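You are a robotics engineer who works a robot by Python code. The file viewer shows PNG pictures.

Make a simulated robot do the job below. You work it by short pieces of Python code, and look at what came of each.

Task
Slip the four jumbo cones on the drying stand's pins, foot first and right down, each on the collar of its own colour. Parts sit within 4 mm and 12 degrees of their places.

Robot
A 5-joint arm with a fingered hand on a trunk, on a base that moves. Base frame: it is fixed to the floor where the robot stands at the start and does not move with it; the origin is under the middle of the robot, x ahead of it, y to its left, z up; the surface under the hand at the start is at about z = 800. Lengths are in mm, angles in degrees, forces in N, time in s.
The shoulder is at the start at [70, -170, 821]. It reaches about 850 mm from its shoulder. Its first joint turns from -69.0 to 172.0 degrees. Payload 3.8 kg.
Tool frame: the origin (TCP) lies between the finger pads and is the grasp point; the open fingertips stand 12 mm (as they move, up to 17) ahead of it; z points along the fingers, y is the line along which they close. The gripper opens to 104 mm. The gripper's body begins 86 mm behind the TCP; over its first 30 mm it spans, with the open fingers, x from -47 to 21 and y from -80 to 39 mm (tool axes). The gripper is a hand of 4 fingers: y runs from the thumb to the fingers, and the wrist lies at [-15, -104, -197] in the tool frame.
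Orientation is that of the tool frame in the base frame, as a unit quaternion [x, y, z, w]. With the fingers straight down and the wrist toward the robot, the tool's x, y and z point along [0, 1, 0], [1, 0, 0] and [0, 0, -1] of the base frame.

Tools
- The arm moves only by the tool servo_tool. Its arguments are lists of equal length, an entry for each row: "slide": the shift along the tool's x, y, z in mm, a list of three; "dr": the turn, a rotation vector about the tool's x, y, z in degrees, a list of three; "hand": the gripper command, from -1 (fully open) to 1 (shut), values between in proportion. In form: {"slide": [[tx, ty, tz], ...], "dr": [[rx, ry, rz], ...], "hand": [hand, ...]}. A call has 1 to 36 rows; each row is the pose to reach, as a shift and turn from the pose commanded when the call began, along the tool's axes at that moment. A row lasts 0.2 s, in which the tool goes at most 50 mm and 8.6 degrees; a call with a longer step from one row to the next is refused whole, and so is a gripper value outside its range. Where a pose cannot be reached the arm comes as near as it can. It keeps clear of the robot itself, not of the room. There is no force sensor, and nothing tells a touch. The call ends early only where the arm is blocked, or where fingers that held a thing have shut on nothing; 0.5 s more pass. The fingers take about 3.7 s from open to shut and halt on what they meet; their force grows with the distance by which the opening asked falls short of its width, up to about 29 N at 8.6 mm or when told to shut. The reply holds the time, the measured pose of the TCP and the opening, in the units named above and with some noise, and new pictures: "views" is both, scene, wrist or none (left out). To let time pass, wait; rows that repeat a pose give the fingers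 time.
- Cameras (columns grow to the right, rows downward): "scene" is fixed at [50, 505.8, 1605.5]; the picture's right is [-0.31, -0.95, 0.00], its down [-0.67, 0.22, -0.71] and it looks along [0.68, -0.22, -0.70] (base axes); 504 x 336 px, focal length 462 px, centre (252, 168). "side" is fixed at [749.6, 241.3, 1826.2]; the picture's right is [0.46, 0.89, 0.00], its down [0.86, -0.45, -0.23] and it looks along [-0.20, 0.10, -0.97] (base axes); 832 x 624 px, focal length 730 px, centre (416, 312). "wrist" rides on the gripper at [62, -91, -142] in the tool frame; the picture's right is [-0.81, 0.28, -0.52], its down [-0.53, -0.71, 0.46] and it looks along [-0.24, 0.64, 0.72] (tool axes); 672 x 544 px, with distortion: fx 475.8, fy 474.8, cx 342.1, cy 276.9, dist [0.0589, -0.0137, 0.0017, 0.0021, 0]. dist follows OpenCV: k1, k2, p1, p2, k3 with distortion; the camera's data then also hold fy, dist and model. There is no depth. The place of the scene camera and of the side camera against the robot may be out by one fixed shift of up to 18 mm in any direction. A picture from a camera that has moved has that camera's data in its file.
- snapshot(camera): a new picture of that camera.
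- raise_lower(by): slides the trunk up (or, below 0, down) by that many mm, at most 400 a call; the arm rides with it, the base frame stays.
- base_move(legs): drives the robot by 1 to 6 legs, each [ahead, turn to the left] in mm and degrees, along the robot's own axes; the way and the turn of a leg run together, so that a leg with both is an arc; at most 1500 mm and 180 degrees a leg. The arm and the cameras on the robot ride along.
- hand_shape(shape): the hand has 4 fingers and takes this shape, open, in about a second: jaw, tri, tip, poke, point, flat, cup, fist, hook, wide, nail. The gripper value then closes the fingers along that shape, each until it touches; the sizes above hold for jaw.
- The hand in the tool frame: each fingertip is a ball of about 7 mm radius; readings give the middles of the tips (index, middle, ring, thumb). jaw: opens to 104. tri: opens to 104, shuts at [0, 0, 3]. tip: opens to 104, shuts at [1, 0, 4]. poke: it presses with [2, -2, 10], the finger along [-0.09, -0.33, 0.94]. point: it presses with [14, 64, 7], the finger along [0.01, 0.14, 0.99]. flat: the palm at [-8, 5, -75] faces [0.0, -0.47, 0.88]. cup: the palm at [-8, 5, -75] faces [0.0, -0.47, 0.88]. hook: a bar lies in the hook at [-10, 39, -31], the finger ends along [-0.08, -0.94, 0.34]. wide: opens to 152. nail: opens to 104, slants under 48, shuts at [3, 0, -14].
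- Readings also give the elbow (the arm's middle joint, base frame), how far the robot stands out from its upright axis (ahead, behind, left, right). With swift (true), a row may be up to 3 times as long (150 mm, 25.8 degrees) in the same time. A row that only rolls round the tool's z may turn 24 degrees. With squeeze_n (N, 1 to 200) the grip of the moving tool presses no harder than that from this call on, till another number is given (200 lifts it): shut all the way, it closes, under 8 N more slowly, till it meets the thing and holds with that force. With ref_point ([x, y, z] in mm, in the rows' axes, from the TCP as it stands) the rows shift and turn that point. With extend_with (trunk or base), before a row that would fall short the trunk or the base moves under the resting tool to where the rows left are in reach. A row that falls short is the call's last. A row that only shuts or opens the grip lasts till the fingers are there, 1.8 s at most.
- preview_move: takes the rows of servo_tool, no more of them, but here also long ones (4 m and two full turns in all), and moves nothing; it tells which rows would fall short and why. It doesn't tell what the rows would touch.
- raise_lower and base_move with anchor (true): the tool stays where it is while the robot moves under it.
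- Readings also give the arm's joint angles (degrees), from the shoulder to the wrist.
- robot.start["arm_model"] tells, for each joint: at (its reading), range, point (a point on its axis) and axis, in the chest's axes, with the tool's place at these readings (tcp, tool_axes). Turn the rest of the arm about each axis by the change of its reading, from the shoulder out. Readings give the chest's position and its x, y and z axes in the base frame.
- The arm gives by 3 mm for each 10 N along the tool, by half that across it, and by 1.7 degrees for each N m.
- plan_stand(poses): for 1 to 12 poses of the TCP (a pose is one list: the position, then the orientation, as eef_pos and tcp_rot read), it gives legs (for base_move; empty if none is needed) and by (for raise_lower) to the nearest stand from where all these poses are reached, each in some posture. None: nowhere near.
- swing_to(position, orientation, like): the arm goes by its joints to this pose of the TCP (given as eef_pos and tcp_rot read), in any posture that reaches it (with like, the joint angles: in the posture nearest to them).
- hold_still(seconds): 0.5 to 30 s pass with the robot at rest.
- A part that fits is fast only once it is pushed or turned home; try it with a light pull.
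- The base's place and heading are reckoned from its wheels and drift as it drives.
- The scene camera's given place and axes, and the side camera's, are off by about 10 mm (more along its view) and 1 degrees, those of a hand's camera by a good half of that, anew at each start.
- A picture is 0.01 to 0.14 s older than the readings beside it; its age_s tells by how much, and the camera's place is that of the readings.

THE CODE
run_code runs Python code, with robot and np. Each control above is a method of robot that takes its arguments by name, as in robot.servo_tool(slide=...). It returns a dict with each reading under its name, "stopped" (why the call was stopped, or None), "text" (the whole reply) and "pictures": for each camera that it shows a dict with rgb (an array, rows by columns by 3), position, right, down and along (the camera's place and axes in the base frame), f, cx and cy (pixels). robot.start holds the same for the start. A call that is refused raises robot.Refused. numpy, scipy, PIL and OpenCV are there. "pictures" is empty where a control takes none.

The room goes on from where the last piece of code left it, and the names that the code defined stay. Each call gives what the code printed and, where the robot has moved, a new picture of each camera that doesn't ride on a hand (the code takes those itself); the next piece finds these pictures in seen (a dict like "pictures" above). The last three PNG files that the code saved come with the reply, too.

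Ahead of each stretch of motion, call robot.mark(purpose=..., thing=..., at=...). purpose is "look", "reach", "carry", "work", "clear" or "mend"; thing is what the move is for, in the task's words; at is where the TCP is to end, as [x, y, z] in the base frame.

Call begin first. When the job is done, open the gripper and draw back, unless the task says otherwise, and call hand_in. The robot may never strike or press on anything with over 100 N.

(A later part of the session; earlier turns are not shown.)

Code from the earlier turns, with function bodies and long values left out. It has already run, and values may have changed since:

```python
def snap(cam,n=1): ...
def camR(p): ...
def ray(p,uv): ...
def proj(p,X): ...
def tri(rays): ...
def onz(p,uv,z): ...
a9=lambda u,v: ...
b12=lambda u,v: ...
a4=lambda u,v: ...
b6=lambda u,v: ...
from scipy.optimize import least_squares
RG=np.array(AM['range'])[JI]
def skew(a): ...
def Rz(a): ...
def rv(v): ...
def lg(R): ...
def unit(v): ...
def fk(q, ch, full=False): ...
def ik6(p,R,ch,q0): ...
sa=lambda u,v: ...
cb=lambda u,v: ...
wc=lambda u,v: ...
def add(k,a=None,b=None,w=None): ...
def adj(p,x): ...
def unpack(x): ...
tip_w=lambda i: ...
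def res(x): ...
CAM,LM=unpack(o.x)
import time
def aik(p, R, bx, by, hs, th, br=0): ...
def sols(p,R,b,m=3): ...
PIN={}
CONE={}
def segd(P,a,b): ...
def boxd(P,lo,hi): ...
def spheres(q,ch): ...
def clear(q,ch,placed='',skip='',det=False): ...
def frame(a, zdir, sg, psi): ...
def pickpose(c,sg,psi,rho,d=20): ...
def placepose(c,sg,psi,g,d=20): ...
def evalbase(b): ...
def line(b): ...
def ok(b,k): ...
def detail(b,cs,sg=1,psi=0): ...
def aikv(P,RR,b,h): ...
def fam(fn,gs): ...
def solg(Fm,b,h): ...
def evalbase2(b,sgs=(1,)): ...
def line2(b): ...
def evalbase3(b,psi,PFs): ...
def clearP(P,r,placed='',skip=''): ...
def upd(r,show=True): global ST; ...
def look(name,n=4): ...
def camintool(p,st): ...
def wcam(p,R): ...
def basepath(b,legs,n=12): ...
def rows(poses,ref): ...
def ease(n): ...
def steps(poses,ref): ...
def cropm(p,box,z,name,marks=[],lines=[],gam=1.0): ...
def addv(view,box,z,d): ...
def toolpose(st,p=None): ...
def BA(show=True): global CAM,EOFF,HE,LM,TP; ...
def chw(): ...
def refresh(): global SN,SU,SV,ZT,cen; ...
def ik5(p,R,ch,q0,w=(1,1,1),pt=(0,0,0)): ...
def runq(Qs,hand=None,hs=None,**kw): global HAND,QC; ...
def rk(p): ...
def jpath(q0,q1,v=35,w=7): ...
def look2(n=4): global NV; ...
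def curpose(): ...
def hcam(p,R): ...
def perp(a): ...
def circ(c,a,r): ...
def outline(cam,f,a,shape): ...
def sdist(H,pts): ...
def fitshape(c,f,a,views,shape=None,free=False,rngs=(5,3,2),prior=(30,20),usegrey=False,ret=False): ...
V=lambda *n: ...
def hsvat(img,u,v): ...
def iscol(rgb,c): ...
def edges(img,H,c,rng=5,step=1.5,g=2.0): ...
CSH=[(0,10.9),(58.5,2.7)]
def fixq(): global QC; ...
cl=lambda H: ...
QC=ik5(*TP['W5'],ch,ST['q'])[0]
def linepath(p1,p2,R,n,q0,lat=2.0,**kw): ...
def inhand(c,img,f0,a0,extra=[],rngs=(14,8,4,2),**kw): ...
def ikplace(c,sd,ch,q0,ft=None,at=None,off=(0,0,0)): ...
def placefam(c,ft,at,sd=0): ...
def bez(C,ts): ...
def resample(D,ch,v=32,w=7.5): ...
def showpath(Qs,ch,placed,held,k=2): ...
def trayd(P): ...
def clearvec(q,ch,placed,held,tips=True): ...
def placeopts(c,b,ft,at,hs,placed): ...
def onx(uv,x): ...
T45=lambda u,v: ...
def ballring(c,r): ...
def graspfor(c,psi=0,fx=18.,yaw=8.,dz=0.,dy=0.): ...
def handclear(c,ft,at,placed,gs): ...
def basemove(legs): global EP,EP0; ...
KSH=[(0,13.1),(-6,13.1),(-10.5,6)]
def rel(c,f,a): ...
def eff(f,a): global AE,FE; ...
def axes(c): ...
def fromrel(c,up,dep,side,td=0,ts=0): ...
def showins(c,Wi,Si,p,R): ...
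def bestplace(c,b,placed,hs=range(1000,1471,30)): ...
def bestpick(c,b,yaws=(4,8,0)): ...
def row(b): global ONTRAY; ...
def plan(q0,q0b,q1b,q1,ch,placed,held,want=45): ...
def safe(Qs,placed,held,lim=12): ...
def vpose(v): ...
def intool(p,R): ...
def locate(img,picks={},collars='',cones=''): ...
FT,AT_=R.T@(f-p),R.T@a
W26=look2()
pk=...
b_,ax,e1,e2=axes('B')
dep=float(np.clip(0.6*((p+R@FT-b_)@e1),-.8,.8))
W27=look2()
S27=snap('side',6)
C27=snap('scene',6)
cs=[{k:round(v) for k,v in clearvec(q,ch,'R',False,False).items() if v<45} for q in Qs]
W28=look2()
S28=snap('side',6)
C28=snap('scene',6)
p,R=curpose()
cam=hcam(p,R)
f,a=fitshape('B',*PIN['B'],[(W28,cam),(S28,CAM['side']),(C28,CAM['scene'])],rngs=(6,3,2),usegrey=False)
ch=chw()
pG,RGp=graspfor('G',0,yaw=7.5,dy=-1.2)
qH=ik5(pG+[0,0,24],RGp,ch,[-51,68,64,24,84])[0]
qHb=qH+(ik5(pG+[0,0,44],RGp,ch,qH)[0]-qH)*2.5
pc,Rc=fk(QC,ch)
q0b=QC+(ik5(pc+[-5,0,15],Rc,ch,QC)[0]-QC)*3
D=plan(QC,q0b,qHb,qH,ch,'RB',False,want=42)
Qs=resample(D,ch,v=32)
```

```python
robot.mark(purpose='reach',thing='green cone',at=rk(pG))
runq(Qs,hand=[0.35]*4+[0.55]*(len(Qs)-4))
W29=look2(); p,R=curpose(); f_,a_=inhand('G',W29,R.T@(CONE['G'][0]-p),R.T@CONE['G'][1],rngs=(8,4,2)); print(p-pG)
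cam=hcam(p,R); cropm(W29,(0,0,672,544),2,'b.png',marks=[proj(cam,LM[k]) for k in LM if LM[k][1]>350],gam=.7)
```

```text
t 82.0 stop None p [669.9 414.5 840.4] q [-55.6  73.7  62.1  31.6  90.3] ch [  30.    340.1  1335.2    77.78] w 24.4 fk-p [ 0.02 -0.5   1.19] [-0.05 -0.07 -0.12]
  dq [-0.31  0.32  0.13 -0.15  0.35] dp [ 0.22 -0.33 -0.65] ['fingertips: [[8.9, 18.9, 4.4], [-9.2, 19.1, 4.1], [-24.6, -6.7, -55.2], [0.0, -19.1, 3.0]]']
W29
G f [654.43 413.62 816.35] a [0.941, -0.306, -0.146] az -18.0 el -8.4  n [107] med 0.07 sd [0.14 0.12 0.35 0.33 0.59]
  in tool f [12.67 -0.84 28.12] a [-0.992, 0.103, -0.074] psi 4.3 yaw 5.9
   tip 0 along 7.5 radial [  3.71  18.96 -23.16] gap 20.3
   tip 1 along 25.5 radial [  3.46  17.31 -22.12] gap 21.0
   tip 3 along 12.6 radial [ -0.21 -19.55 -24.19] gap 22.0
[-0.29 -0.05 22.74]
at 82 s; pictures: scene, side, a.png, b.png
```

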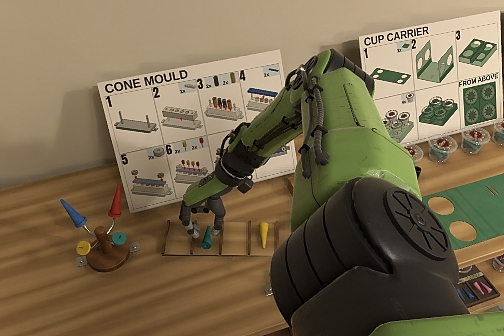

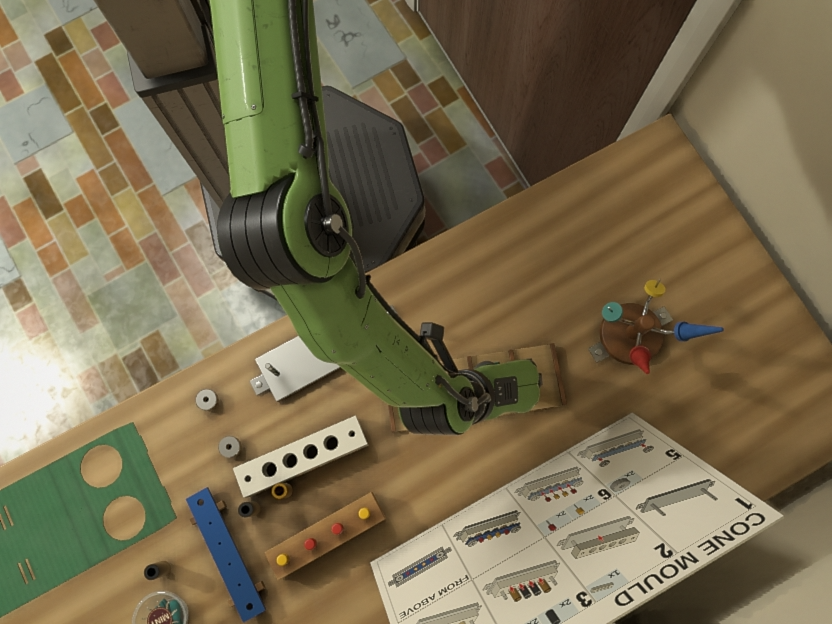

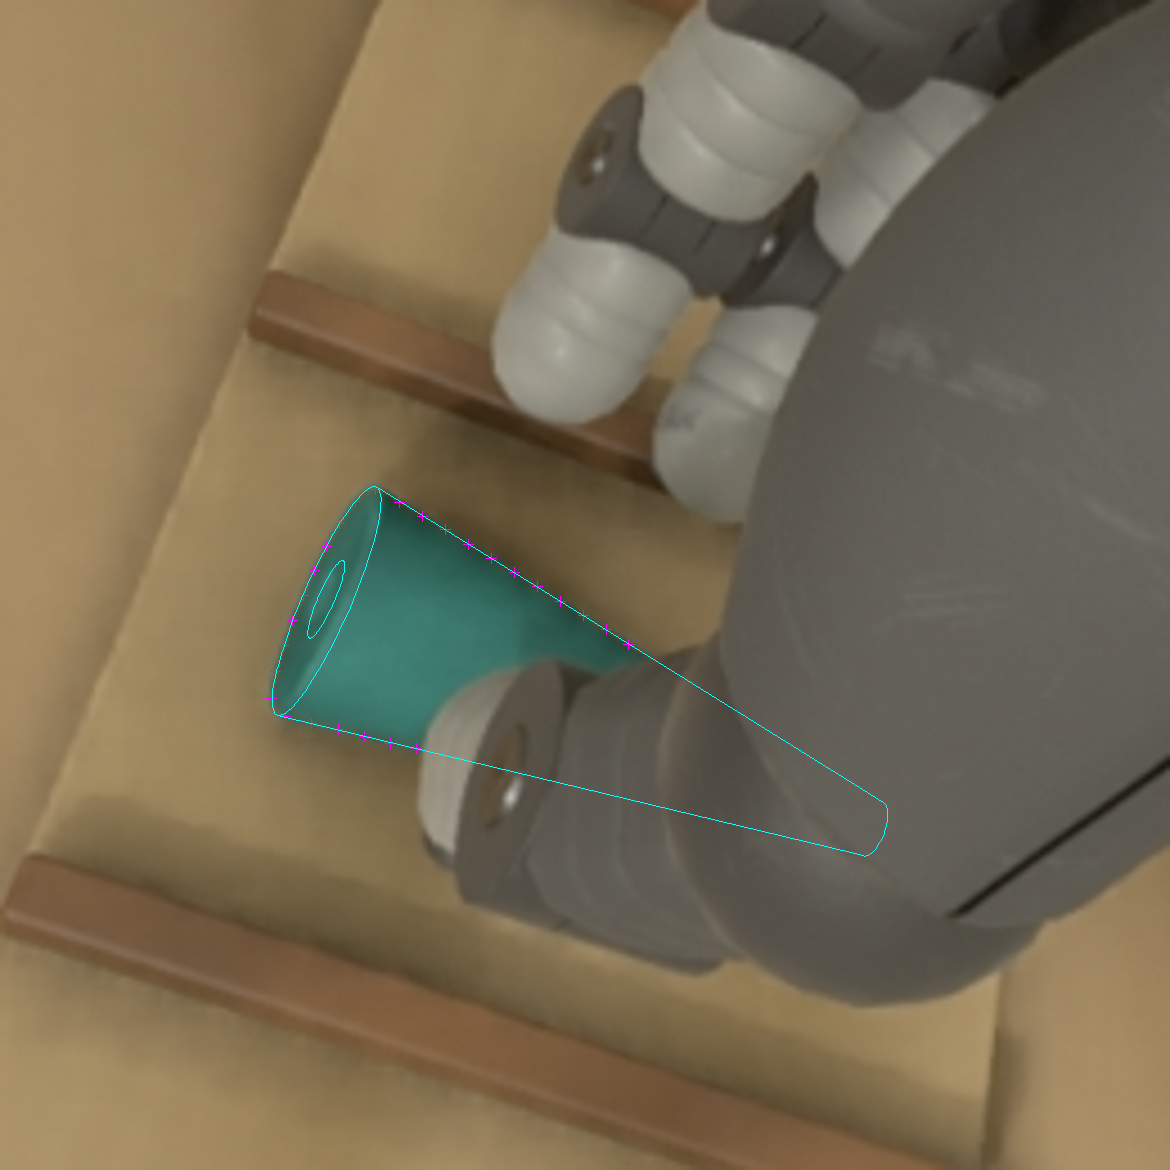

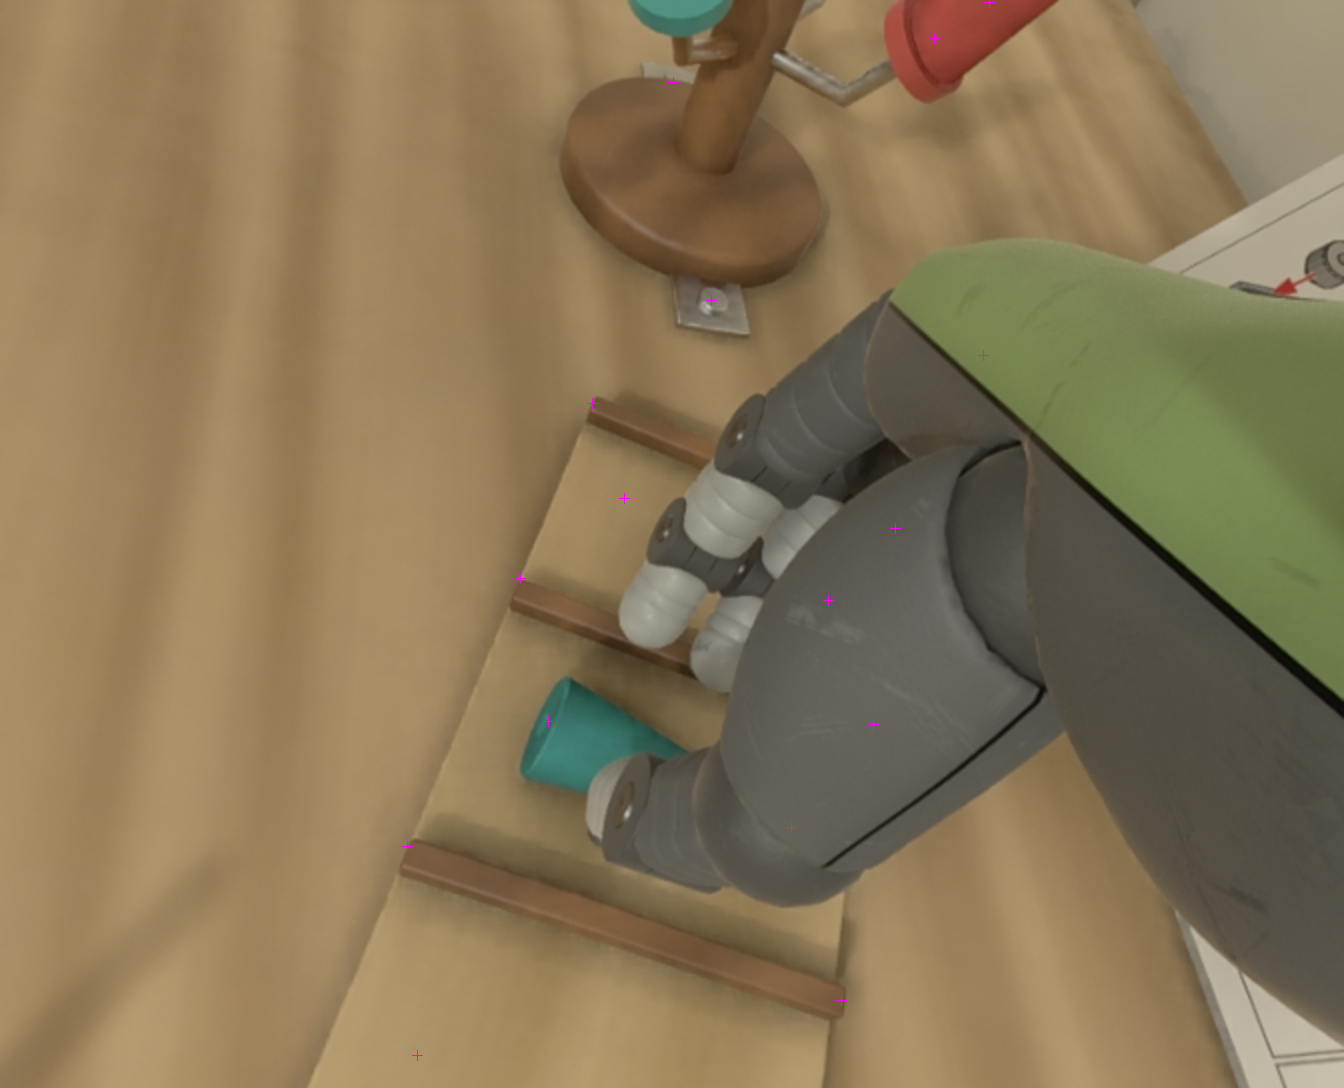

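```python
CONE['G']=(np.array([654.5,413.2,818.0]),unit([.937,-.318,-.139]))
fixq(); ch=chw(); pG,RGp=graspfor('G',0,fx=18.5,yaw=7,dy=-.6); pc=fk(QC,ch)[0]
Qs=linepath(pc,pG+[0,-.4,-.2],RGp,6,QC,lat=2.5); print(pG,ik5(pG,RGp,ch,QC))
runq(Qs)
W30=look2(); p,R=curpose(); f_,a_=inhand('G',W30,R.T@(CONE['G'][0]-p),R.T@CONE['G'][1],rngs=(6,3,2)); print(p-pG)
```

```text
[672.43 407.36 818.99] (array([-51.91,  68.71,  63.58,  24.94,  84.07]), array([ 0.,  0., -0.]), array([ 0.23,  0.21, -0.12]))
t 83.7 stop None p [670.9 415.1 819.5] q [-51.9  69.   63.5  25.3  84.4] ch [  28.8   340.5  1332.2    77.78] w 24.6 fk-p [-1.86  0.53 -1.67] [-0.    0.03  0.11]
  dq [-0.01  0.35 -0.03  0.32  0.39] dp [ 0.48  2.37 -0.96] ['fingertips: [[8.9, 18.9, 4.4], [-8.8, 17.1, 3.6], [-24.6, -6.7, -55.2], [0.0, -19.1, 3.0]]']
W30
G f [654.06 413.7  816.77] a [0.941, -0.303, -0.152] az -17.9 el -8.8  n [119] med 0.06 sd [0.12 0.11 0.24 0.3  0.43]
  in tool f [17.8  -4.01  4.57] a [-0.991, 0.132, 0.006] psi -0.4 yaw 7.6
   tip 0 along 11.9 radial [ 2.85 21.35 -0.25] gap 12.3
   tip 1 along 29.2 radial [ 2.3  17.26 -1.16] gap 10.6
   tip 3 along 15.6 radial [ -2.3  -17.15  -1.67] gap 8.7
[-0.14  2.09 -0.33]
at 84 s; pictures: scene, side, a.png
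```

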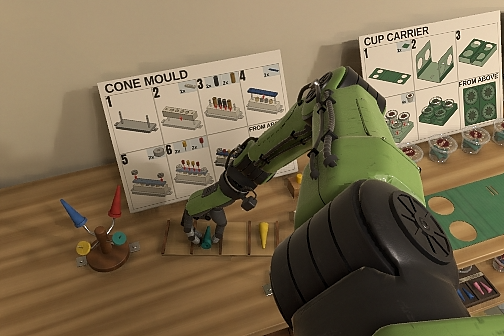

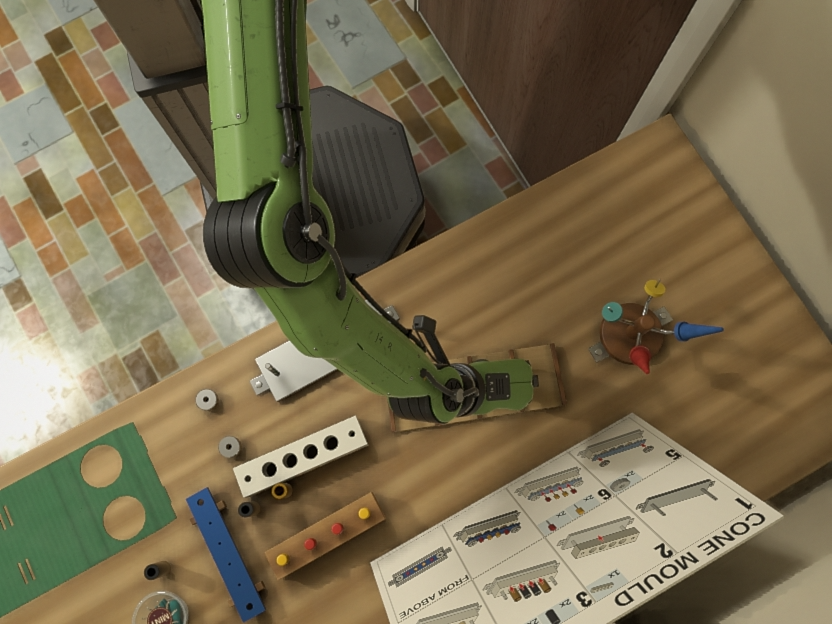

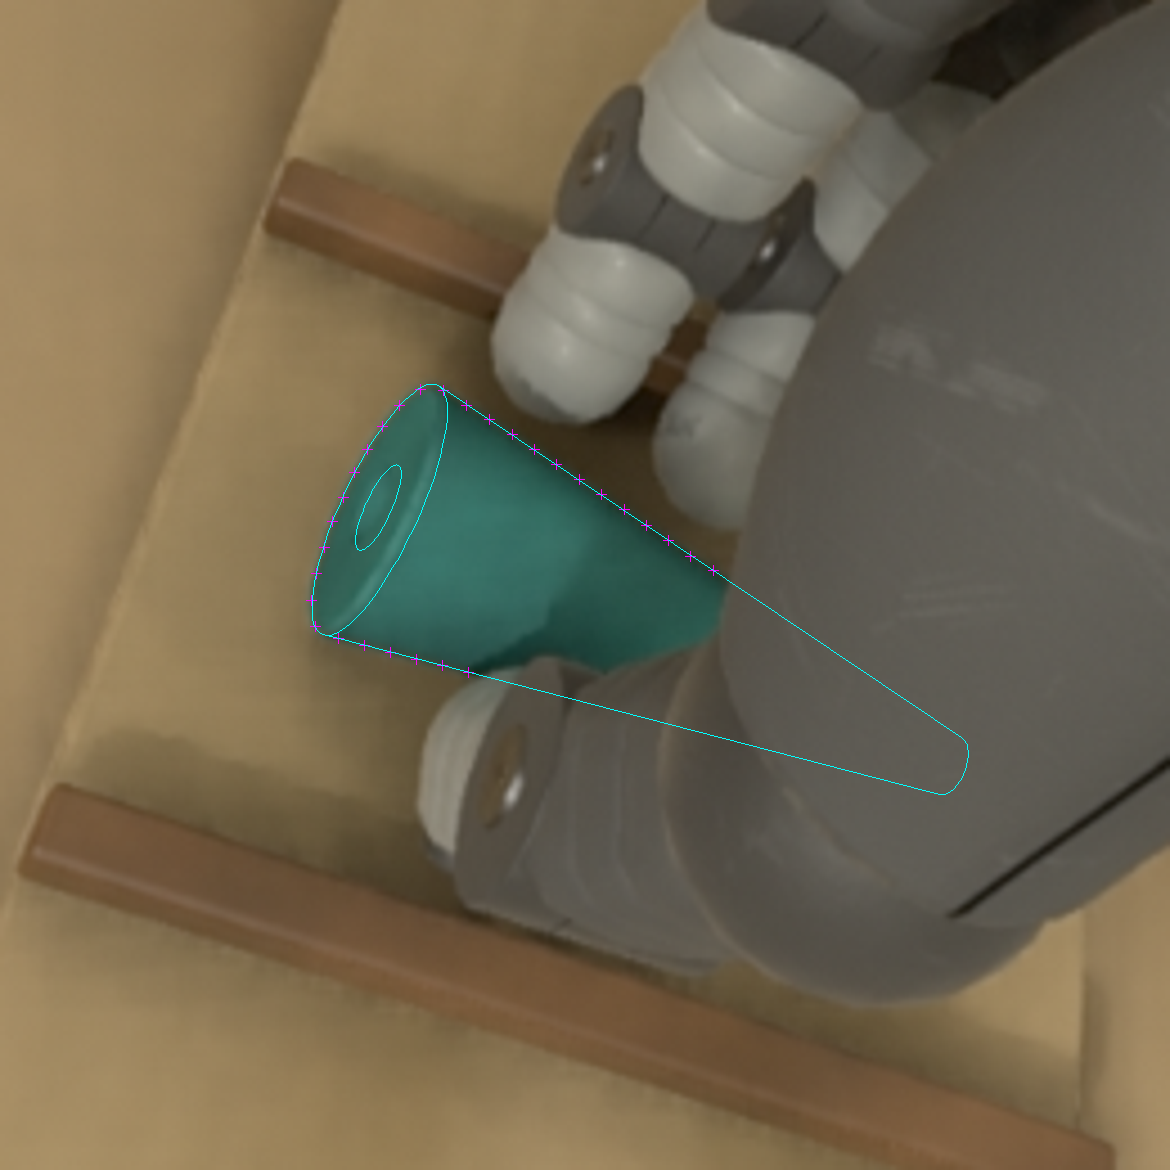

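```python
fixq(); ch=chw(); pc,Rc=fk(QC,ch); q2=ik5(pc+Rc@np.array([-.3,-1.6,0])+[0,0,0.1],Rc,ch,QC)[0]
runq([q2,q2],hand=[0.55,1],squeeze_n=2)
W31=look2(); FT,AT_=inhand('G',W31,f_,a_,rngs=(10,5,2),extra=[(snap('scene',3),CAM['scene'])])
if 8<ST['w']<17 and 2<FT[2]<5.6:
    fixq(); ch=chw(); pc,Rc=fk(QC,ch)
    robot.mark(purpose='carry',thing='green cone',at=rk(PIN['G'][0]+20*PIN['G'][1]))
    runq(linepath(pc,pc+[0,0,14],Rc,4,QC))
    W32=look2(); FT,AT_=inhand('G',W32,FT,AT_,rngs=(10,5,2),extra=[(snap('scene',3),CAM['scene'])])
```

```text
t 85.1 stop None p [669.7 414.1 819.1] q [-51.8  68.7  63.2  25.4  84.1] ch [  30.2   340.3  1337.     77.79] w 10.2 fk-p [ 1.22 -0.83  2.43] [ 0.01 -0.   -0.  ]
  dq [ 0.52 -0.57 -0.24 -0.44 -0.67] dp [ 1.51 -0.76  2.81] ['fingertips: [[8.4, 12.9, 3.9], [-9.2, 12.6, 4.0], [-24.4, -7.2, -58.0], [0.2, -14.8, 2.4]]']
W31
G f [654.03 413.72 817.57] a [0.927, -0.34, -0.157] az -20.1 el -9.0  n [80, 38] med 0.09 sd [0.08 0.12 0.26 0.22 0.41]
  in tool f [18.74 -2.65  5.52] a [-0.996, 0.094, 0.012] psi -0.7 yaw 5.4
   tip 0 along 11.7 radial [ 1.34 14.45 -1.77] gap 5.4
   tip 1 along 29.2 radial [ 1.16 12.51 -1.89] gap 5.9
   tip 3 along 17.3 radial [ -1.34 -13.77  -3.34] gap 5.7
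t 86.2 stop None p [672.5 411.8 834. ] q [-54.5  72.   62.5  29.7  87.6] ch [  30.7   341.8  1334.5    77.78] w 9.6 fk-p [-2.14  1.9  -0.84] [-0.15  0.01  0.14]
  dq [-0.47  0.39 -0.15  0.61  0.23] dp [-0.29 -1.53 -1.15] ['fingertips: [[8.4, 12.9, 3.9], [-8.3, 12.6, 5.1], [-23.9, -7.3, -58.7], [0.2, -14.8, 2.4]]']
W32
G f [654.89 412.42 831.77] a [0.923, -0.317, -0.219] az -19.0 el -12.7  n [82, 33] med 0.08 sd [0.08 0.1  0.21 0.24 0.42]
  in tool f [18.8  -2.4   5.53] a [-0.996, 0.089, 0.03] psi -1.7 yaw 5.1
   tip 0 along 11.7 radial [ 1.22 14.26 -1.98] gap 5.2
   tip 1 along 28.3 radial [ 1.08 12.48 -1.27] gap 5.7
   tip 3 along 17.3 radial [ -1.36 -13.94  -3.64] gap 6.0
at 86 s; pictures: scene, side, a.png
```

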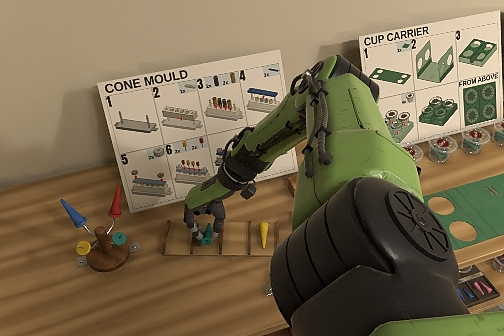

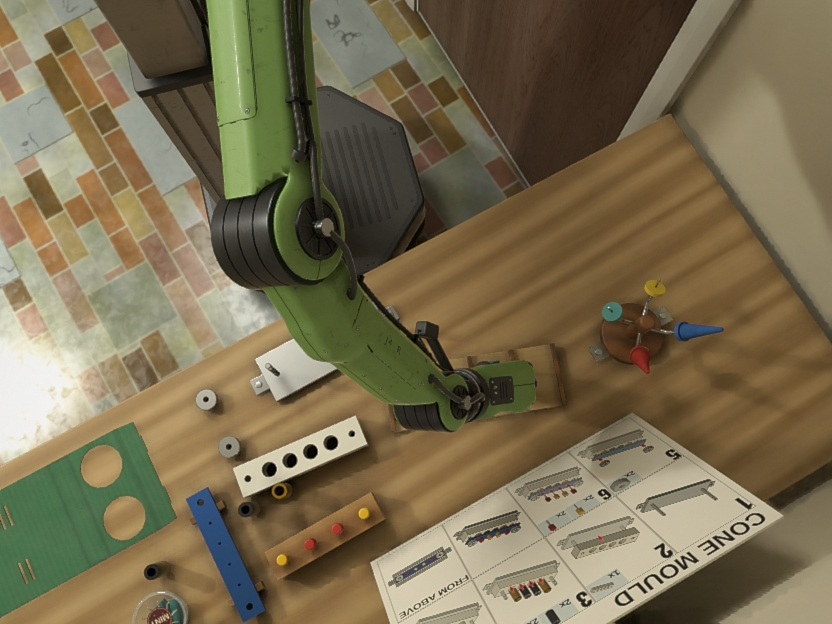

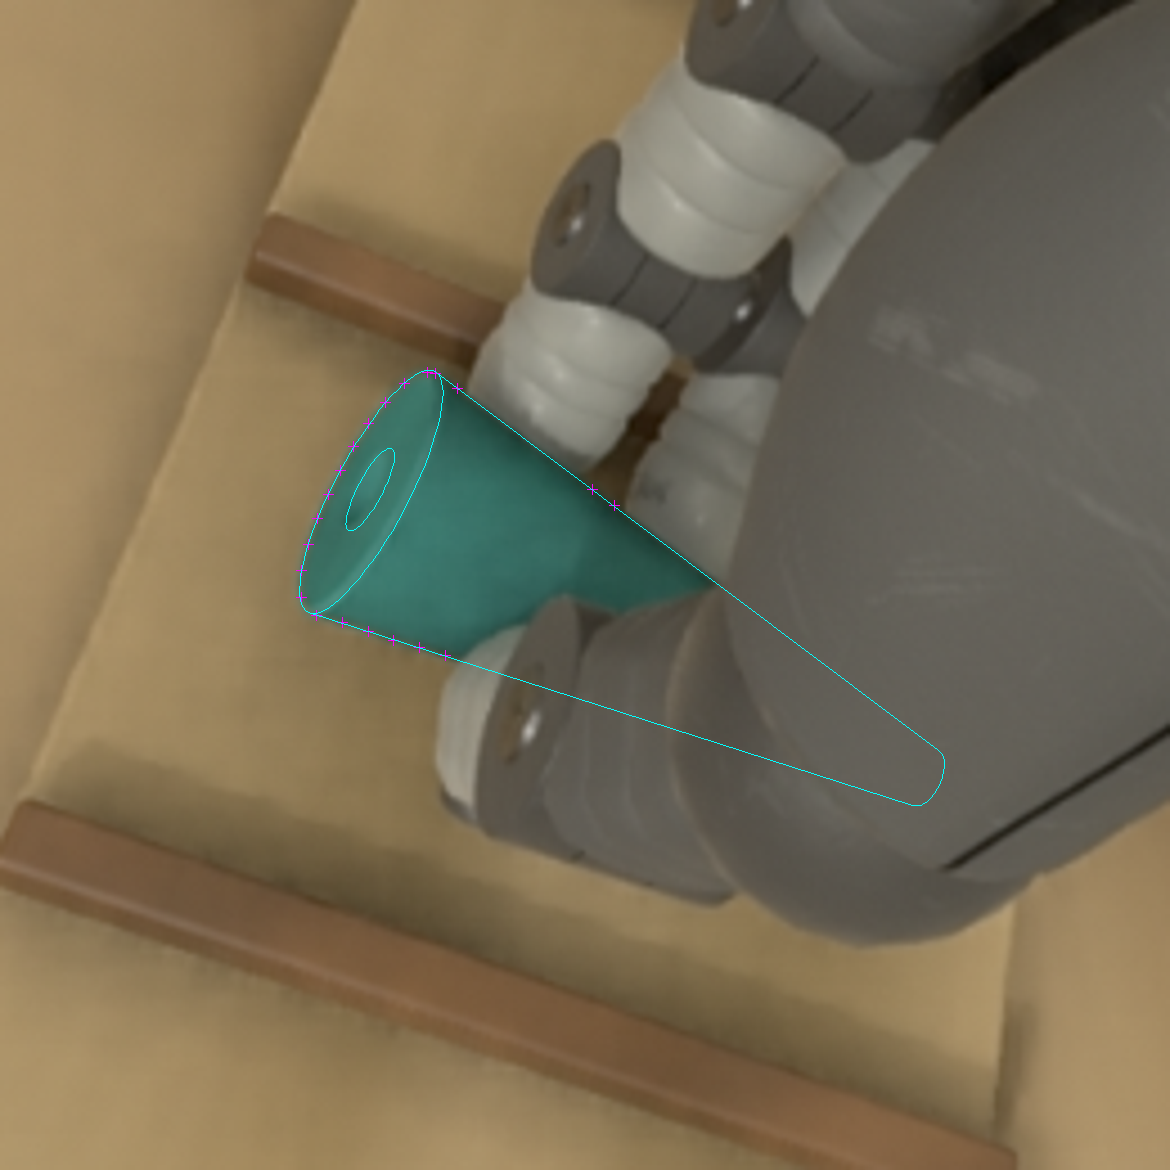

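```python
ONTRAY='Y'; FG=FT+np.array([.2,-.4,-.7]); Fm=placefam('G',FG,AT_); L=[]; t0=time.time()
for bx in (60,30,0,-30,-60,-90,-120):
  for by in (420,460,490,520):
    for th in range(88,125,3):
      for h in range(1160,1461,10):
        for g,q in solg(Fm,(bx,by,th),h):
            if not 25<g<62: continue
            cc=np.array([bx,by,h,th]); d=clearvec(q,cc,'RB',False,False); d.pop('G'); k=min(d,key=d.get)
            if d[k]<17: continue
            q2,e=ikplace('G',36,cc,q,FG,AT_)
            m=min(q[3]+115,q2[3]+115,(q[2]-22)*.8,(q2[2]-22)*.8)
            if e<.3: L.append((round(m,1),round(d[k]),k,(bx,by,th,h),round(g),q.round().astype(int).tolist(),q2.round().astype(int).tolist()))
print(time.time()-t0,len(L))
for l in sorted(L,reverse=True)[:25]: print(l)
```

```text
6.412991046905518 97
(np.float64(10.6), 18, 'Y', (-60, 520, 103, 1310), 51, [-26, 54, 41, -95, 76], [-47, 57, 65, -104, 87])
(np.float64(10.4), 17, 'Y', (-60, 520, 106, 1320), 52, [-26, 52, 35, -91, 78], [-47, 54, 61, -102, 89])
(np.float64(9.4), 19, 'Y', (-120, 520, 91, 1190), 49, [-21, 69, 54, -101, 62], [2, 71, 34, -103, 48])
(np.float64(9.3), 18, 'Y', (-30, 520, 106, 1340), 51, [-27, 50, 41, -96, 80], [-45, 52, 63, -106, 88])
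(np.float64(9.2), 17, 'Y', (-30, 520, 109, 1350), 51, [-26, 48, 33, -91, 81], [-45, 49, 59, -103, 90])
(np.float64(8.7), 23, 'Y', (-120, 520, 91, 1180), 42, [-12, 69, 47, -101, 56], [4, 72, 33, -103, 46])
(np.float64(8.3), 20, 'Y', (-120, 520, 91, 1170), 38, [-8, 70, 44, -102, 53], [5, 72, 32, -104, 45])
(np.float64(8.2), 20, 'Y', (-60, 520, 100, 1300), 48, [-23, 56, 44, -98, 73], [-45, 59, 69, -107, 85])
(np.float64(8.1), 23, 'Y', (-30, 520, 103, 1340), 45, [-20, 51, 37, -96, 75], [-41, 53, 63, -107, 85])
(np.float64(7.9), 21, 'Y', (-120, 490, 94, 1180), 46, [-15, 69, 47, -101, 58], [2, 72, 32, -102, 47])
(np.float64(7.9), 18, 'Y', (-120, 520, 91, 1160), 36, [-5, 71, 42, -102, 51], [6, 73, 32, -105, 44])
(np.float64(7.8), 19, 'Y', (-30, 490, 109, 1340), 50, [-22, 50, 32, -93, 78], [-43, 51, 60, -105, 88])
(np.float64(7.8), 17, 'Y', (30, 490, 115, 1390), 52, [-24, 42, 32, -95, 85], [-40, 43, 57, -107, 92])
(np.float64(7.6), 22, 'Y', (0, 520, 106, 1370), 45, [-21, 47, 36, -96, 80], [-39, 48, 61, -107, 87])
(np.float64(7.3), 23, 'Y', (-120, 490, 94, 1170), 42, [-10, 70, 43, -101, 55], [3, 72, 31, -103, 46])
(np.float64(7.3), 17, 'Y', (-120, 460, 97, 1180), 52, [-20, 69, 49, -100, 61], [0, 71, 31, -101, 49])
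(np.float64(7.2), 19, 'Y', (30, 520, 112, 1400), 49, [-23, 42, 31, -93, 85], [-39, 42, 56, -106, 92])
(np.float64(7.2), 19, 'Y', (-30, 490, 106, 1330), 49, [-23, 52, 39, -98, 76], [-42, 54, 64, -108, 86])
(np.float64(7.2), 18, 'Y', (60, 520, 115, 1420), 50, [-24, 38, 31, -94, 89], [-39, 38, 55, -107, 94])
(np.float64(7.2), 17, 'Y', (30, 520, 112, 1390), 52, [-28, 42, 40, -98, 87], [-42, 43, 60, -108, 93])
(np.float64(6.9), 21, 'Y', (-120, 490, 94, 1160), 39, [-7, 71, 41, -101, 53], [4, 73, 31, -104, 45])
(np.float64(6.8), 21, 'Y', (60, 520, 112, 1420), 47, [-22, 39, 32, -96, 87], [-37, 40, 57, -108, 92])
(np.float64(6.7), 23, 'Y', (30, 520, 109, 1400), 45, [-19, 43, 30, -94, 83], [-37, 44, 57, -107, 89])
(np.float64(6.7), 19, 'Y', (-30, 520, 103, 1330), 50, [-27, 52, 46, -100, 78], [-44, 54, 67, -108, 87])
(np.float64(6.6), 21, 'Y', (-120, 460, 97, 1170), 47, [-14, 70, 43, -100, 57], [1, 72, 30, -102, 47])
at 86 s; pictures: none, as the robot has not moved
```

```python
def ikp(c,sd,ch,qn,ft,at,reg=0.15,off=(0,0,0)):
    b,a=PIN[c]; qn=np.array(qn,float)
    def f(q):
        P,Q=fk(q,ch); return np.r_[10*(P+Q@ft-b-sd*a-np.array(off)),57.3*(Q@at-a),reg*(q-qn)]
    lo=RG[:,0]+4;hi=RG[:,1]-4; lo[2]=22
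    o=least_squares(f,np.clip(qn,lo+.01,hi-.01),bounds=(lo,hi)); return o.x,np.linalg.norm(o.fun[3:6])
Fm8=placefam('G',FG,AT_,8)
for b in [(-75,505,97),(-75,505,100),(-75,505,103),(-90,505,96),(-90,505,100),(-110,505,94),(-110,505,98)]:
    for h in range(1180,1330,20):
        for g,q in solg(Fm8,b,h):
            if not 30<g<58: continue
            cc=np.array([b[0],b[1],h,b[2]]); r_=[ikp('G',s_,cc,q,FG,AT_) for s_ in (0,18,36,66)]
            d=clearvec(r_[0][0],cc,'RB',False,False); d.pop('G')
            print(b,h,round(g),q.round(),[round(e,1) for _,e in r_],r_[2][0].round(),{k:round(v) for k,v in d.items() if v<40})
for th in (40,42,44,46,48): print(th,[bestpick('Y',(x,505,th),yaws=(6,3,0)) for x in (-75,-90)])
```

```text
(-75, 505, 97) 1260 56 [ -32.   62.   60. -104.   74.] [np.float64(0.9), np.float64(0.8), np.float64(1.6), np.float64(8.4)] [ -46.   65.   73. -110.   82.] {'table': 29, 'post': 25, 'Y': 17}
(-75, 505, 100) 1280 55 [ -31.   59.   53. -100.   75.] [np.float64(1.0), np.float64(0.8), np.float64(1.6), np.float64(13.9)] [ -44.   62.   67. -107.   83.] {'table': 31, 'post': 25, 'Y': 18}
(-75, 505, 103) 1300 52 [-26.  56.  42. -95.  75.] [np.float64(1.4), np.float64(1.1), np.float64(1.9), np.float64(11.5)] [ -41.   58.   59. -103.   82.] {'table': 35, 'post': 25, 'Y': 19}
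(-90, 505, 96) 1240 33 [ -5.  64.  32. -98.  57.] [np.float64(0.8), np.float64(0.6), np.float64(1.4), np.float64(6.1)] [  4.  66.  22. -99.  52.] {'wall': 36, 'post': 26, 'Y': 19, 'R': 32}
(-110, 505, 94) 1180 31 [  -1.   69.   33. -101.   50.] [np.float64(0.3), np.float64(0.3), np.float64(0.6), np.float64(1.3)] [   6.   72.   26. -103.   46.] {'wall': 33, 'post': 27, 'Y': 17, 'R': 30, 'B': 39}
(-110, 505, 94) 1200 36 [  -6.   68.   37. -100.   54.] [np.float64(0.6), np.float64(0.4), np.float64(0.8), np.float64(1.1)] [   3.   70.   28. -102.   48.] {'wall': 38, 'post': 26, 'Y': 21, 'R': 33}
(-110, 505, 94) 1220 45 [ -17.   66.   47. -100.   61.] [np.float64(1.5), np.float64(1.2), np.float64(1.8), np.float64(1.9)] [  -3.   68.   33. -102.   53.] {'post': 25, 'Y': 22, 'R': 38}
(-110, 505, 94) 1220 55 [ -28.   67.   58. -101.   69.] [np.float64(1.6), np.float64(1.7), np.float64(3.5), np.float64(2.9)] [  -8.   67.   38. -104.   55.] {'table': 30, 'post': 25, 'Y': 17}
(-110, 505, 98) 1240 41 [-12.  64.  32. -93.  61.] [np.float64(1.1), np.float64(0.7), np.float64(1.9), np.float64(7.0)] [ -2.  66.  22. -94.  54.] {'post': 25, 'Y': 24, 'R': 36}
40 [None, None]
42 [(6, 1208, [36, 45, 45, -106, 124]), None]
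44 [(6, 1255, [36, 45, 34, -97, 126]), (6, 1182, [39, 48, 43, -107, 121])]
46 [None, (6, 1231, [39, 47, 31, -97, 124])]
48 [None, None]
at 86 s; pictures: none, as the robot has not moved
```

```python
cs=CAM['side']
print('door foot',[onz(cs,uv,0).round() for uv in [(527,185),(470,93),(416,8),(408,3)]],'table end',[onz(cs,uv,802).round() for uv in [(670,114),(832,352)]])
for z in (200,260,320): print(z,[onz(cs,uv,z)[:2].round() for uv in [(56,248),(86,326),(172,353),(262,314),(290,240),(255,158),(186,138)]])
print('frame',[ (lambda o,d:(o+d*(860-o[1])/d[1]).round())(*ray(cs,uv)) for uv in [(618,140),(665,113),(695,0),(735,0)]])
for bx in (-90,-110,-130):
  for by in (460,480,500):
    for th in range(88,106,2):
      for h in range(1120,1281,10):
        for g,q in solg(Fm8,(bx,by,th),h):
            if not 33<g<50 or q[2]<35 or q[3]<-106: continue
            cc=np.array([bx,by,h,th]); r_=[ikp('G',s_,cc,q,FG,AT_) for s_ in (0,18,36,66)]
            if max(r_[0][1],r_[1][1])<.75 and h%20==0: print((bx,by,th),h,round(g),q.round(),[float(round(e,1)) for _,e in r_],r_[2][0].round())
    print('   Y',[(th,bestpick('Y',(bx,by,th),yaws=(6,3))) for th in range(42,56,1) if bestpick('Y',(bx,by,th),yaws=(6,3))])
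```

```text
door foot [array([192., 873.,   0.]), array([-122.,  870.,    0.]), array([-433.,  863.,    0.]), array([-458.,  850.,    0.])] table end [array([438., 857., 802.]), array([869., 861., 802.])]
200 [array([-131., -262.]), array([  80., -270.]), array([ 231., -119.]), array([244., 102.]), array([111., 237.]), array([-119.,  253.]), array([-247.,  125.])]
260 [array([ -98., -244.]), array([ 104., -252.]), array([ 250., -106.]), array([263., 107.]), array([135., 238.]), array([-87., 252.]), array([-211.,  129.])]
320 [array([ -66., -226.]), array([ 129., -233.]), array([269., -93.]), array([281., 112.]), array([158., 238.]), array([-56., 252.]), array([-174.,  134.])]
frame [array([378., 860., 605.]), array([428., 860., 787.]), array([372., 860., 999.]), array([ 422.,  860., 1059.])]
   Y [(46, (3, 1204, [37, 46, 44, -106, 124])), (47, (6, 1213, [38, 46, 39, -104, 126])), (48, (6, 1234, [39, 46, 33, -100, 127])), (49, (6, 1249, [39, 46, 29, -96, 127]))]
   Y [(45, (3, 1206, [37, 46, 43, -105, 122])), (46, (6, 1212, [39, 47, 38, -103, 125])), (47, (6, 1233, [39, 47, 33, -99, 126])), (48, (6, 1246, [39, 47, 28, -95, 126]))]
   Y [(44, (3, 1204, [37, 47, 42, -103, 121])), (45, (6, 1209, [39, 47, 38, -102, 123])), (46, (6, 1229, [39, 47, 33, -98, 124])), (47, (6, 1242, [39, 47, 28, -94, 125]))]
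(-110, 460, 96) 1140 34 [  -1.   73.   37. -105.   48.] [0.2, 0.2, 0.4, 0.6] [   5.   75.   32. -107.   43.]
(-110, 460, 96) 1160 37 [  -5.   71.   40. -104.   51.] [0.4, 0.3, 0.6, 0.9] [   3.   73.   33. -106.   46.]
   Y [(49, (3, 1171, [41, 50, 40, -106, 121])), (50, (6, 1168, [42, 51, 37, -106, 123])), (51, (6, 1194, [42, 51, 31, -101, 124]))]
(-110, 480, 94) 1160 35 [  -3.   71.   40. -105.   50.] [0.3, 0.3, 0.6, 0.8] [   4.   73.   33. -107.   45.]
(-110, 480, 94) 1180 40 [  -9.   69.   44. -104.   54.] [0.7, 0.5, 0.9, 1.2] [   1.   71.   35. -106.   48.]
   Y [(48, (3, 1169, [41, 51, 39, -105, 119])), (49, (6, 1163, [42, 52, 36, -106, 121])), (50, (6, 1190, [42, 51, 30, -100, 122]))]
(-110, 500, 92) 1180 37 [  -7.   69.   44. -104.   53.] [0.6, 0.5, 0.9, 1.1] [   2.   71.   36. -107.   47.]
(-110, 500, 94) 1200 37 [  -7.   68.   39. -101.   55.] [0.7, 0.5, 1.0, 1.2] [   2.   70.   30. -103.   49.]
   Y [(47, (3, 1162, [41, 52, 39, -105, 118])), (48, (6, 1152, [43, 53, 37, -106, 119])), (49, (6, 1182, [43, 52, 31, -100, 121]))]
(-130, 460, 92) 1120 48 [ -13.   76.   54. -105.   52.] [0.5, 0.4, 0.7, 1.9] [  -4.   77.   48. -109.   45.]
(-130, 460, 94) 1120 42 [  -7.   75.   45. -104.   49.] [0.3, 0.3, 0.5, 0.7] [  -0.   77.   40. -107.   44.]
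(-130, 460, 94) 1140 46 [ -12.   74.   49. -103.   53.] [0.5, 0.4, 0.8, 1.0] [  -3.   75.   42. -106.   47.]
(-130, 460, 96) 1120 38 [  -4.   75.   37. -101.   47.] [0.2, 0.2, 0.4, 0.6] [   2.   77.   33. -104.   43.]
(-130, 460, 96) 1140 42 [  -7.   73.   40. -101.   51.] [0.3, 0.3, 0.6, 0.8] [   0.   75.   34. -103.   45.]
(-130, 460, 96) 1160 46 [ -13.   72.   44. -100.   55.] [0.6, 0.5, 0.9, 1.1] [  -3.   73.   36. -102.   48.]
   Y [(54, (3, 1153, [44, 56, 30, -101, 118])), (55, (6, 1115, [46, 59, 32, -107, 118]))]
(-130, 480, 92) 1120 40 [  -6.   75.   46. -105.   48.] [0.3, 0.2, 0.5, 0.7] [   1.   77.   41. -108.   43.]
(-130, 480, 92) 1140 44 [ -11.   74.   49. -104.   52.] [0.5, 0.4, 0.8, 1.0] [  -2.   75.   43. -107.   46.]
(-130, 480, 94) 1120 36 [  -2.   75.   38. -102.   47.] [0.2, 0.2, 0.4, 0.6] [   4.   77.   34. -105.   42.]
(-130, 480, 94) 1140 39 [  -6.   73.   40. -101.   50.] [0.3, 0.3, 0.5, 0.8] [   1.   75.   35. -104.   44.]
(-130, 480, 94) 1160 44 [ -11.   72.   44. -101.   54.] [0.6, 0.4, 0.8, 1.1] [  -2.   73.   37. -103.   47.]
(-130, 480, 96) 1160 39 [ -6.  71.  35. -98.  52.] [0.3, 0.3, 0.6, 0.8] [   1.   73.   29. -100.   46.]
(-130, 480, 96) 1180 44 [-12.  70.  40. -97.  56.] [0.7, 0.5, 0.9, 1.2] [ -2.  71.  31. -99.  49.]
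   Y [(53, (3, 1145, [45, 57, 30, -101, 117]))]
(-130, 500, 90) 1120 38 [  -5.   75.   47. -105.   48.] [0.3, 0.2, 0.5, 0.3] [   2.   77.   42. -108.   42.]
(-130, 500, 90) 1140 42 [ -10.   73.   50. -104.   51.] [0.5, 0.4, 0.7, 1.0] [  -1.   75.   44. -107.   45.]
(-130, 500, 92) 1120 34 [  -1.   75.   39. -103.   46.] [0.2, 0.2, 0.4, 0.6] [   4.   77.   35. -106.   41.]
(-130, 500, 92) 1140 37 [  -5.   73.   41. -102.   49.] [0.3, 0.3, 0.5, 0.7] [   2.   75.   36. -105.   44.]
(-130, 500, 92) 1160 41 [  -9.   72.   45. -101.   53.] [0.5, 0.4, 0.8, 1.0] [  -1.   73.   37. -104.   47.]
(-130, 500, 94) 1160 37 [ -5.  71.  36. -99.  51.] [0.3, 0.3, 0.6, 0.8] [   2.   73.   30. -101.   45.]
(-130, 500, 94) 1180 41 [-10.  70.  40. -98.  55.] [0.6, 0.5, 0.9, 1.1] [  -1.   72.   32. -100.   48.]
   Y [(52, (3, 1129, [45, 58, 31, -102, 115]))]
at 86 s; pictures: none, as the robot has not moved
```

```python
fixq(); ch=chw(); bG=np.array([-110,480,94.5])
def mklegs(x): return [[10,x[0]],[x[1],0],[25,bG[2]-ch[3]-x[0]]]
o=least_squares(lambda x:np.array(basepath(ch[[0,1,3]],mklegs(x))[-1][:2])-bG[:2],[60,170]); legs=[[float(a),float(b)] for a,b in mklegs(o.x)]; print(legs)
BP=basepath(ch[[0,1,3]],legs,n=4); BP=[tuple(ch[[0,1,3]])]+BP
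qPl=np.array([1,71,35,-105,48.]); wq=np.array([5,5,4,3,2])
def f(q):
    pen=[]
    for b in BP:
        d=clearvec(q,np.array([b[0],b[1],ch[2],b[2]]),'RB',True); pen+=[max(0,(80 if k=='wall' else 70)-v)*20 for k,v in d.items()]
    return np.r_[pen,(q-QC)*wq,(q-qPl)*wq]
best=min((least_squares(f,q0,bounds=([-58,20,30,-106,-160],[160,80,135,108,160])) for q0 in ([-50,72,45,-40,70],[-50,50,80,-90,70],[-30,70,32,-90,60],[-55,78,32,10,80])),key=lambda o:o.cost); qT=best.x; print(qT,best.cost)
for b in BP:
    cc=np.array([b[0],b[1],ch[2],b[2]]); p,R,pts,_=fk(qT,cc,True); print(np.round(b),p.round(),pts[3].round(),{k:round(v) for k,v in clearvec(qT,cc,'RB',True).items() if v<110})
```

```text
[[10.0, 61.63438598595085], [169.760314953179, 0.0], [25.0, -44.58956875787995]]
[-58.    41.76  30.   -84.78  20.53] 162497.49267198902
[ 32. 338.  77.] [ 546. -203. 1090.] [537. -12. 974.] {'stuff': 67}
[ 32. 341.  93.] [ 671.  -45. 1090.] [612. 137. 974.] {'stuff': 67}
[ 32. 343. 108.] [ 750.  141. 1090.] [645. 301. 974.] {'tray': 104, 'stuff': 77}
[ 31. 345. 124.] [ 777.  341. 1090.] [633. 468. 974.] {'G': 91}
[ 29. 347. 139.] [ 750.  542. 1090.] [577. 625. 974.] {'post': 100, 'Y': 77, 'G': 69, 'R': 69, 'B': 95}
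[ -3. 375. 139.] [ 718.  570. 1090.] [545. 653. 974.] {'post': 107, 'Y': 91, 'G': 89, 'R': 96, 'B': 92}
[-35. 403. 139.] [ 686.  597. 1090.] [513. 681. 974.] {'Y': 94, 'B': 103}
[-67. 430. 139.] [ 653.  625. 1090.] [481. 709. 974.] {'wall': 104, 'Y': 102}
[-99. 458. 139.] [ 621.  653. 1090.] [449. 736. 974.] {'wall': 77}
[-103.  463.  128.] [ 641.  514. 1090.] [488. 630. 974.] {'G': 102}
[-107.  468.  117.] [ 634.  375. 1090.] [506. 517. 974.] {}
[-109.  474.  106.] [ 599.  239. 1090.] [502. 404. 974.] {'stuff': 75}
[-110.  480.   95.] [ 540.  113. 1090.] [476. 293. 974.] {'stuff': 63}
at 86 s; pictures: none, as the robot has not moved
```

```python
def mklegs(x): return [[-60,-36],[x[0],0],[0,46],[x[1],bG[2]-ch[3]-10]]
o=least_squares(lambda x:np.array(basepath(ch[[0,1,3]],mklegs(x))[-1][:2])-bG[:2],[-150,280]); legs=[[float(a),float(b)] for a,b in mklegs(o.x)]; print(legs)
BP=[tuple(ch[[0,1,3]])]+basepath(ch[[0,1,3]],legs,n=3)
qT=np.array([-8,70,36,-100,52.])
for b in BP:
    cc=np.array([b[0],b[1],ch[2],b[2]]); p,R,pts,_=fk(qT,cc,True); print(np.round(b),p.round(),pts[3].round(),{k:round(v) for k,v in clearvec(qT,cc,'RB',True).items() if v<130})
pc,Rc=fk(QC,ch); q0b=QC+np.array([0,5,-3,0,-3]); print(fk(q0b,ch)[0]-pc)
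D=plan(QC,q0b,qT+(QC-qT)*.15,qT,ch,'RB',True,want=45); Qs=resample(D,ch,v=28,w=6); showpath(Qs,ch,'RB',True)
```

```text
[[-60.0, -36.0], [-143.2539661093345, 0.0], [0.0, 46.0], [287.87530195382305, 7.044817228070897]]
[ 32. 338.  77.] [ 804.  170. 1076.] [ 782.  389. 1112.] {'sign': 98}
[ 26. 319.  65.] [ 746.   -6. 1076.] [ 770.  213. 1112.] {'sign': 117}
[ 16. 302.  53.] [ 652. -166. 1076.] [ 721.   44. 1112.] {}
[  2. 287.  41.] [ 528. -303. 1076.] [ 639. -112. 1112.] {}
[-34. 255.  41.] [ 492. -335. 1076.] [ 603. -144. 1112.] {}
[-69. 224.  41.] [ 456. -366. 1076.] [ 567. -175. 1112.] {}
[-105.  192.   41.] [ 420. -398. 1076.] [ 531. -207. 1112.] {}
[-105.  192.   57.] [ 558. -238. 1076.] [ 614.  -24. 1112.] {}
[-105.  192.   72.] [ 648.  -47. 1076.] [ 646.  174. 1112.] {}
[-105.  192.   87.] [ 684.  160. 1076.] [ 624.  373. 1112.] {}
[-103.  288.   90.] [ 687.  289. 1076.] [ 618.  498. 1112.] {}
[-104.  384.   92.] [ 685.  417. 1076.] [ 607.  624. 1112.] {'Y': 128, 'G': 118}
[-110.  480.   94.] [ 677.  545. 1076.] [ 591.  748. 1112.] {'wall': 65}
[42.8  13.08 25.46]
30 rows
0 [-54.  73.  62.  30.  88.] [681. 410. 838.] {'table': 18, 'tray': 5}
2 [-53.  77.  61.  26.  98.] [713. 436. 859.] {'table': 38, 'tray': 26}
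4 [-52.  80.  64.  15. 109.] [743. 468. 875.] {'table': 55, 'tray': 42, 'sign': 51, 'R': 54}
6 [-50.  80.  70.  -1. 115.] [761. 487. 878.] {'tray': 46, 'sign': 42, 'R': 42}
8 [-49.  79.  76. -19. 112.] [768. 484. 876.] {'tray': 44, 'sign': 41, 'R': 45}
10 [-47.  77.  81. -36. 105.] [772. 464. 877.] {'table': 55, 'tray': 43, 'sign': 42}
12 [-45.  74.  84. -49.  96.] [777. 437. 885.] {'tray': 51, 'sign': 43}
14 [-42.  72.  85. -61.  87.] [783. 406. 898.] {'sign': 44}
16 [-39.  70.  84. -71.  78.] [791. 372. 916.] {'sign': 47}
18 [-35.  69.  80. -79.  69.] [801. 338. 938.] {'sign': 49}
20 [-30.  68.  73. -86.  62.] [813. 301. 966.] {'sign': 52}
22 [-24.  68.  64. -90.  56.] [824. 263. 997.] {'sign': 53}
24 [-18.  68.  53. -93.  54.] [ 830.  225. 1029.] {}
26 [-12.  69.  42. -95.  53.] [ 824.  189. 1058.] {}
28 [ -9.  70.  37. -99.  52.] [ 809.  171. 1074.] {}
29 [  -8.   70.   36. -100.   52.] [ 804.  170. 1076.] {}
at 86 s; pictures: none, as the robot has not moved
```

```python
qL=ik5(pc+[3,-5,30],Rc,ch,QC,w=(.3,.3,.3))[0]; print(qL)
qL=least_squares(lambda q:np.r_[5*(fk(q,ch)[0]-pc-[8,-8,32]),(q-QC-(qT-QC)*.08)*[3,3,1,1,1]],QC).x; print(qL)
D=plan(qL,qL+(qL-QC)*1.2,qT+(QC-qT)*.15,qT,ch,'RB',True,want=58); Qs=resample(D,ch,v=28,w=6); showpath(Qs,ch,'RB',True,k=3)
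robot.mark(purpose='carry',thing='green cone',at=rk(PIN['G'][0]+19*PIN['G'][1]))
runq([QC+(qL-QC)*t for t in ease(5)])
W33=look2(); FT,AT_=inhand('G',W33,FT,AT_,rngs=(10,5,2),extra=[(snap('scene',3),CAM['scene'])])
```

```text
[-57.03  76.16  57.26  41.59  92.48]
[-53.25  72.87  53.32  45.89  88.88]
48 rows
0 [-53.  73.  52.  48.  88.] [685. 398. 871.] {'table': 50, 'tray': 37}
3 [-52.  75.  49.  52.  74.] [705. 401. 885.] {'tray': 52}
6 [-52.  77.  49.  51.  58.] [727. 410. 892.] {}
9 [-52.  79.  51.  47.  42.] [748. 424. 893.] {}
12 [-52.  80.  55.  38.  26.] [766. 441. 891.] {'tray': 53}
15 [-52.  81.  62.  24.  11.] [779. 459. 885.] {'tray': 50, 'sign': 46, 'R': 53}
18 [-53.  81.  73.   1.  -1.] [783. 467. 880.] {'table': 52, 'tray': 45, 'sign': 41, 'R': 47}
21 [-52.  79.  84. -26.  -3.] [781. 451. 891.] {'tray': 47, 'sign': 48, 'R': 52}
24 [-50.  78.  89. -48.   2.] [782. 422. 916.] {}
27 [-47.  76.  91. -64.  10.] [786. 392. 944.] {}
30 [-43.  74.  89. -75.  19.] [793. 362. 970.] {}
33 [-38.  73.  84. -84.  27.] [803. 333. 994.] {}
36 [-33.  72.  76. -90.  35.] [ 814.  303. 1016.] {}
39 [-26.  71.  66. -94.  43.] [ 826.  268. 1036.] {}
42 [-19.  70.  53. -96.  49.] [ 831.  225. 1055.] {}
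45 [-10.  70.  39. -97.  52.] [ 817.  177. 1071.] {}
47 [  -8.   70.   36. -100.   52.] [ 804.  170. 1076.] {}
t 88.2 stop None p [678.  404.9 864. ] q [-53.5  72.9  53.7  45.7  88.8] ch [  30.7   341.8  1334.4    77.78] w 9.6 fk-p [-0.05  1.33 -0.03] [-0.01 -0.18 -0.08]
  dq [-0.25  0.03  0.38 -0.19 -0.08] dp [-2.01 -0.22 -1.05] ['fingertips: [[8.4, 12.9, 3.9], [-8.3, 12.6, 5.1], [-23.9, -7.3, -58.7], [0.2, -14.8, 2.4]]']
W33
G f [661.15 403.65 864.74] a [0.911, -0.224, -0.348] az -13.8 el -20.3  n [84, 31] med 0.16 sd [0.07 0.18 0.35 0.26 0.52]
  in tool f [18.71 -2.62  4.95] a [-0.994, 0.097, 0.059] psi -3.4 yaw 5.6
   tip 0 along 11.7 radial [ 1.3  14.39 -1.73] gap 5.3
   tip 1 along 28.3 radial [ 1.13 12.48 -1.51] gap 5.7
   tip 3 along 17.1 radial [ -1.56 -13.83  -3.55] gap 5.9
at 88 s; pictures: scene, side, a.png
```

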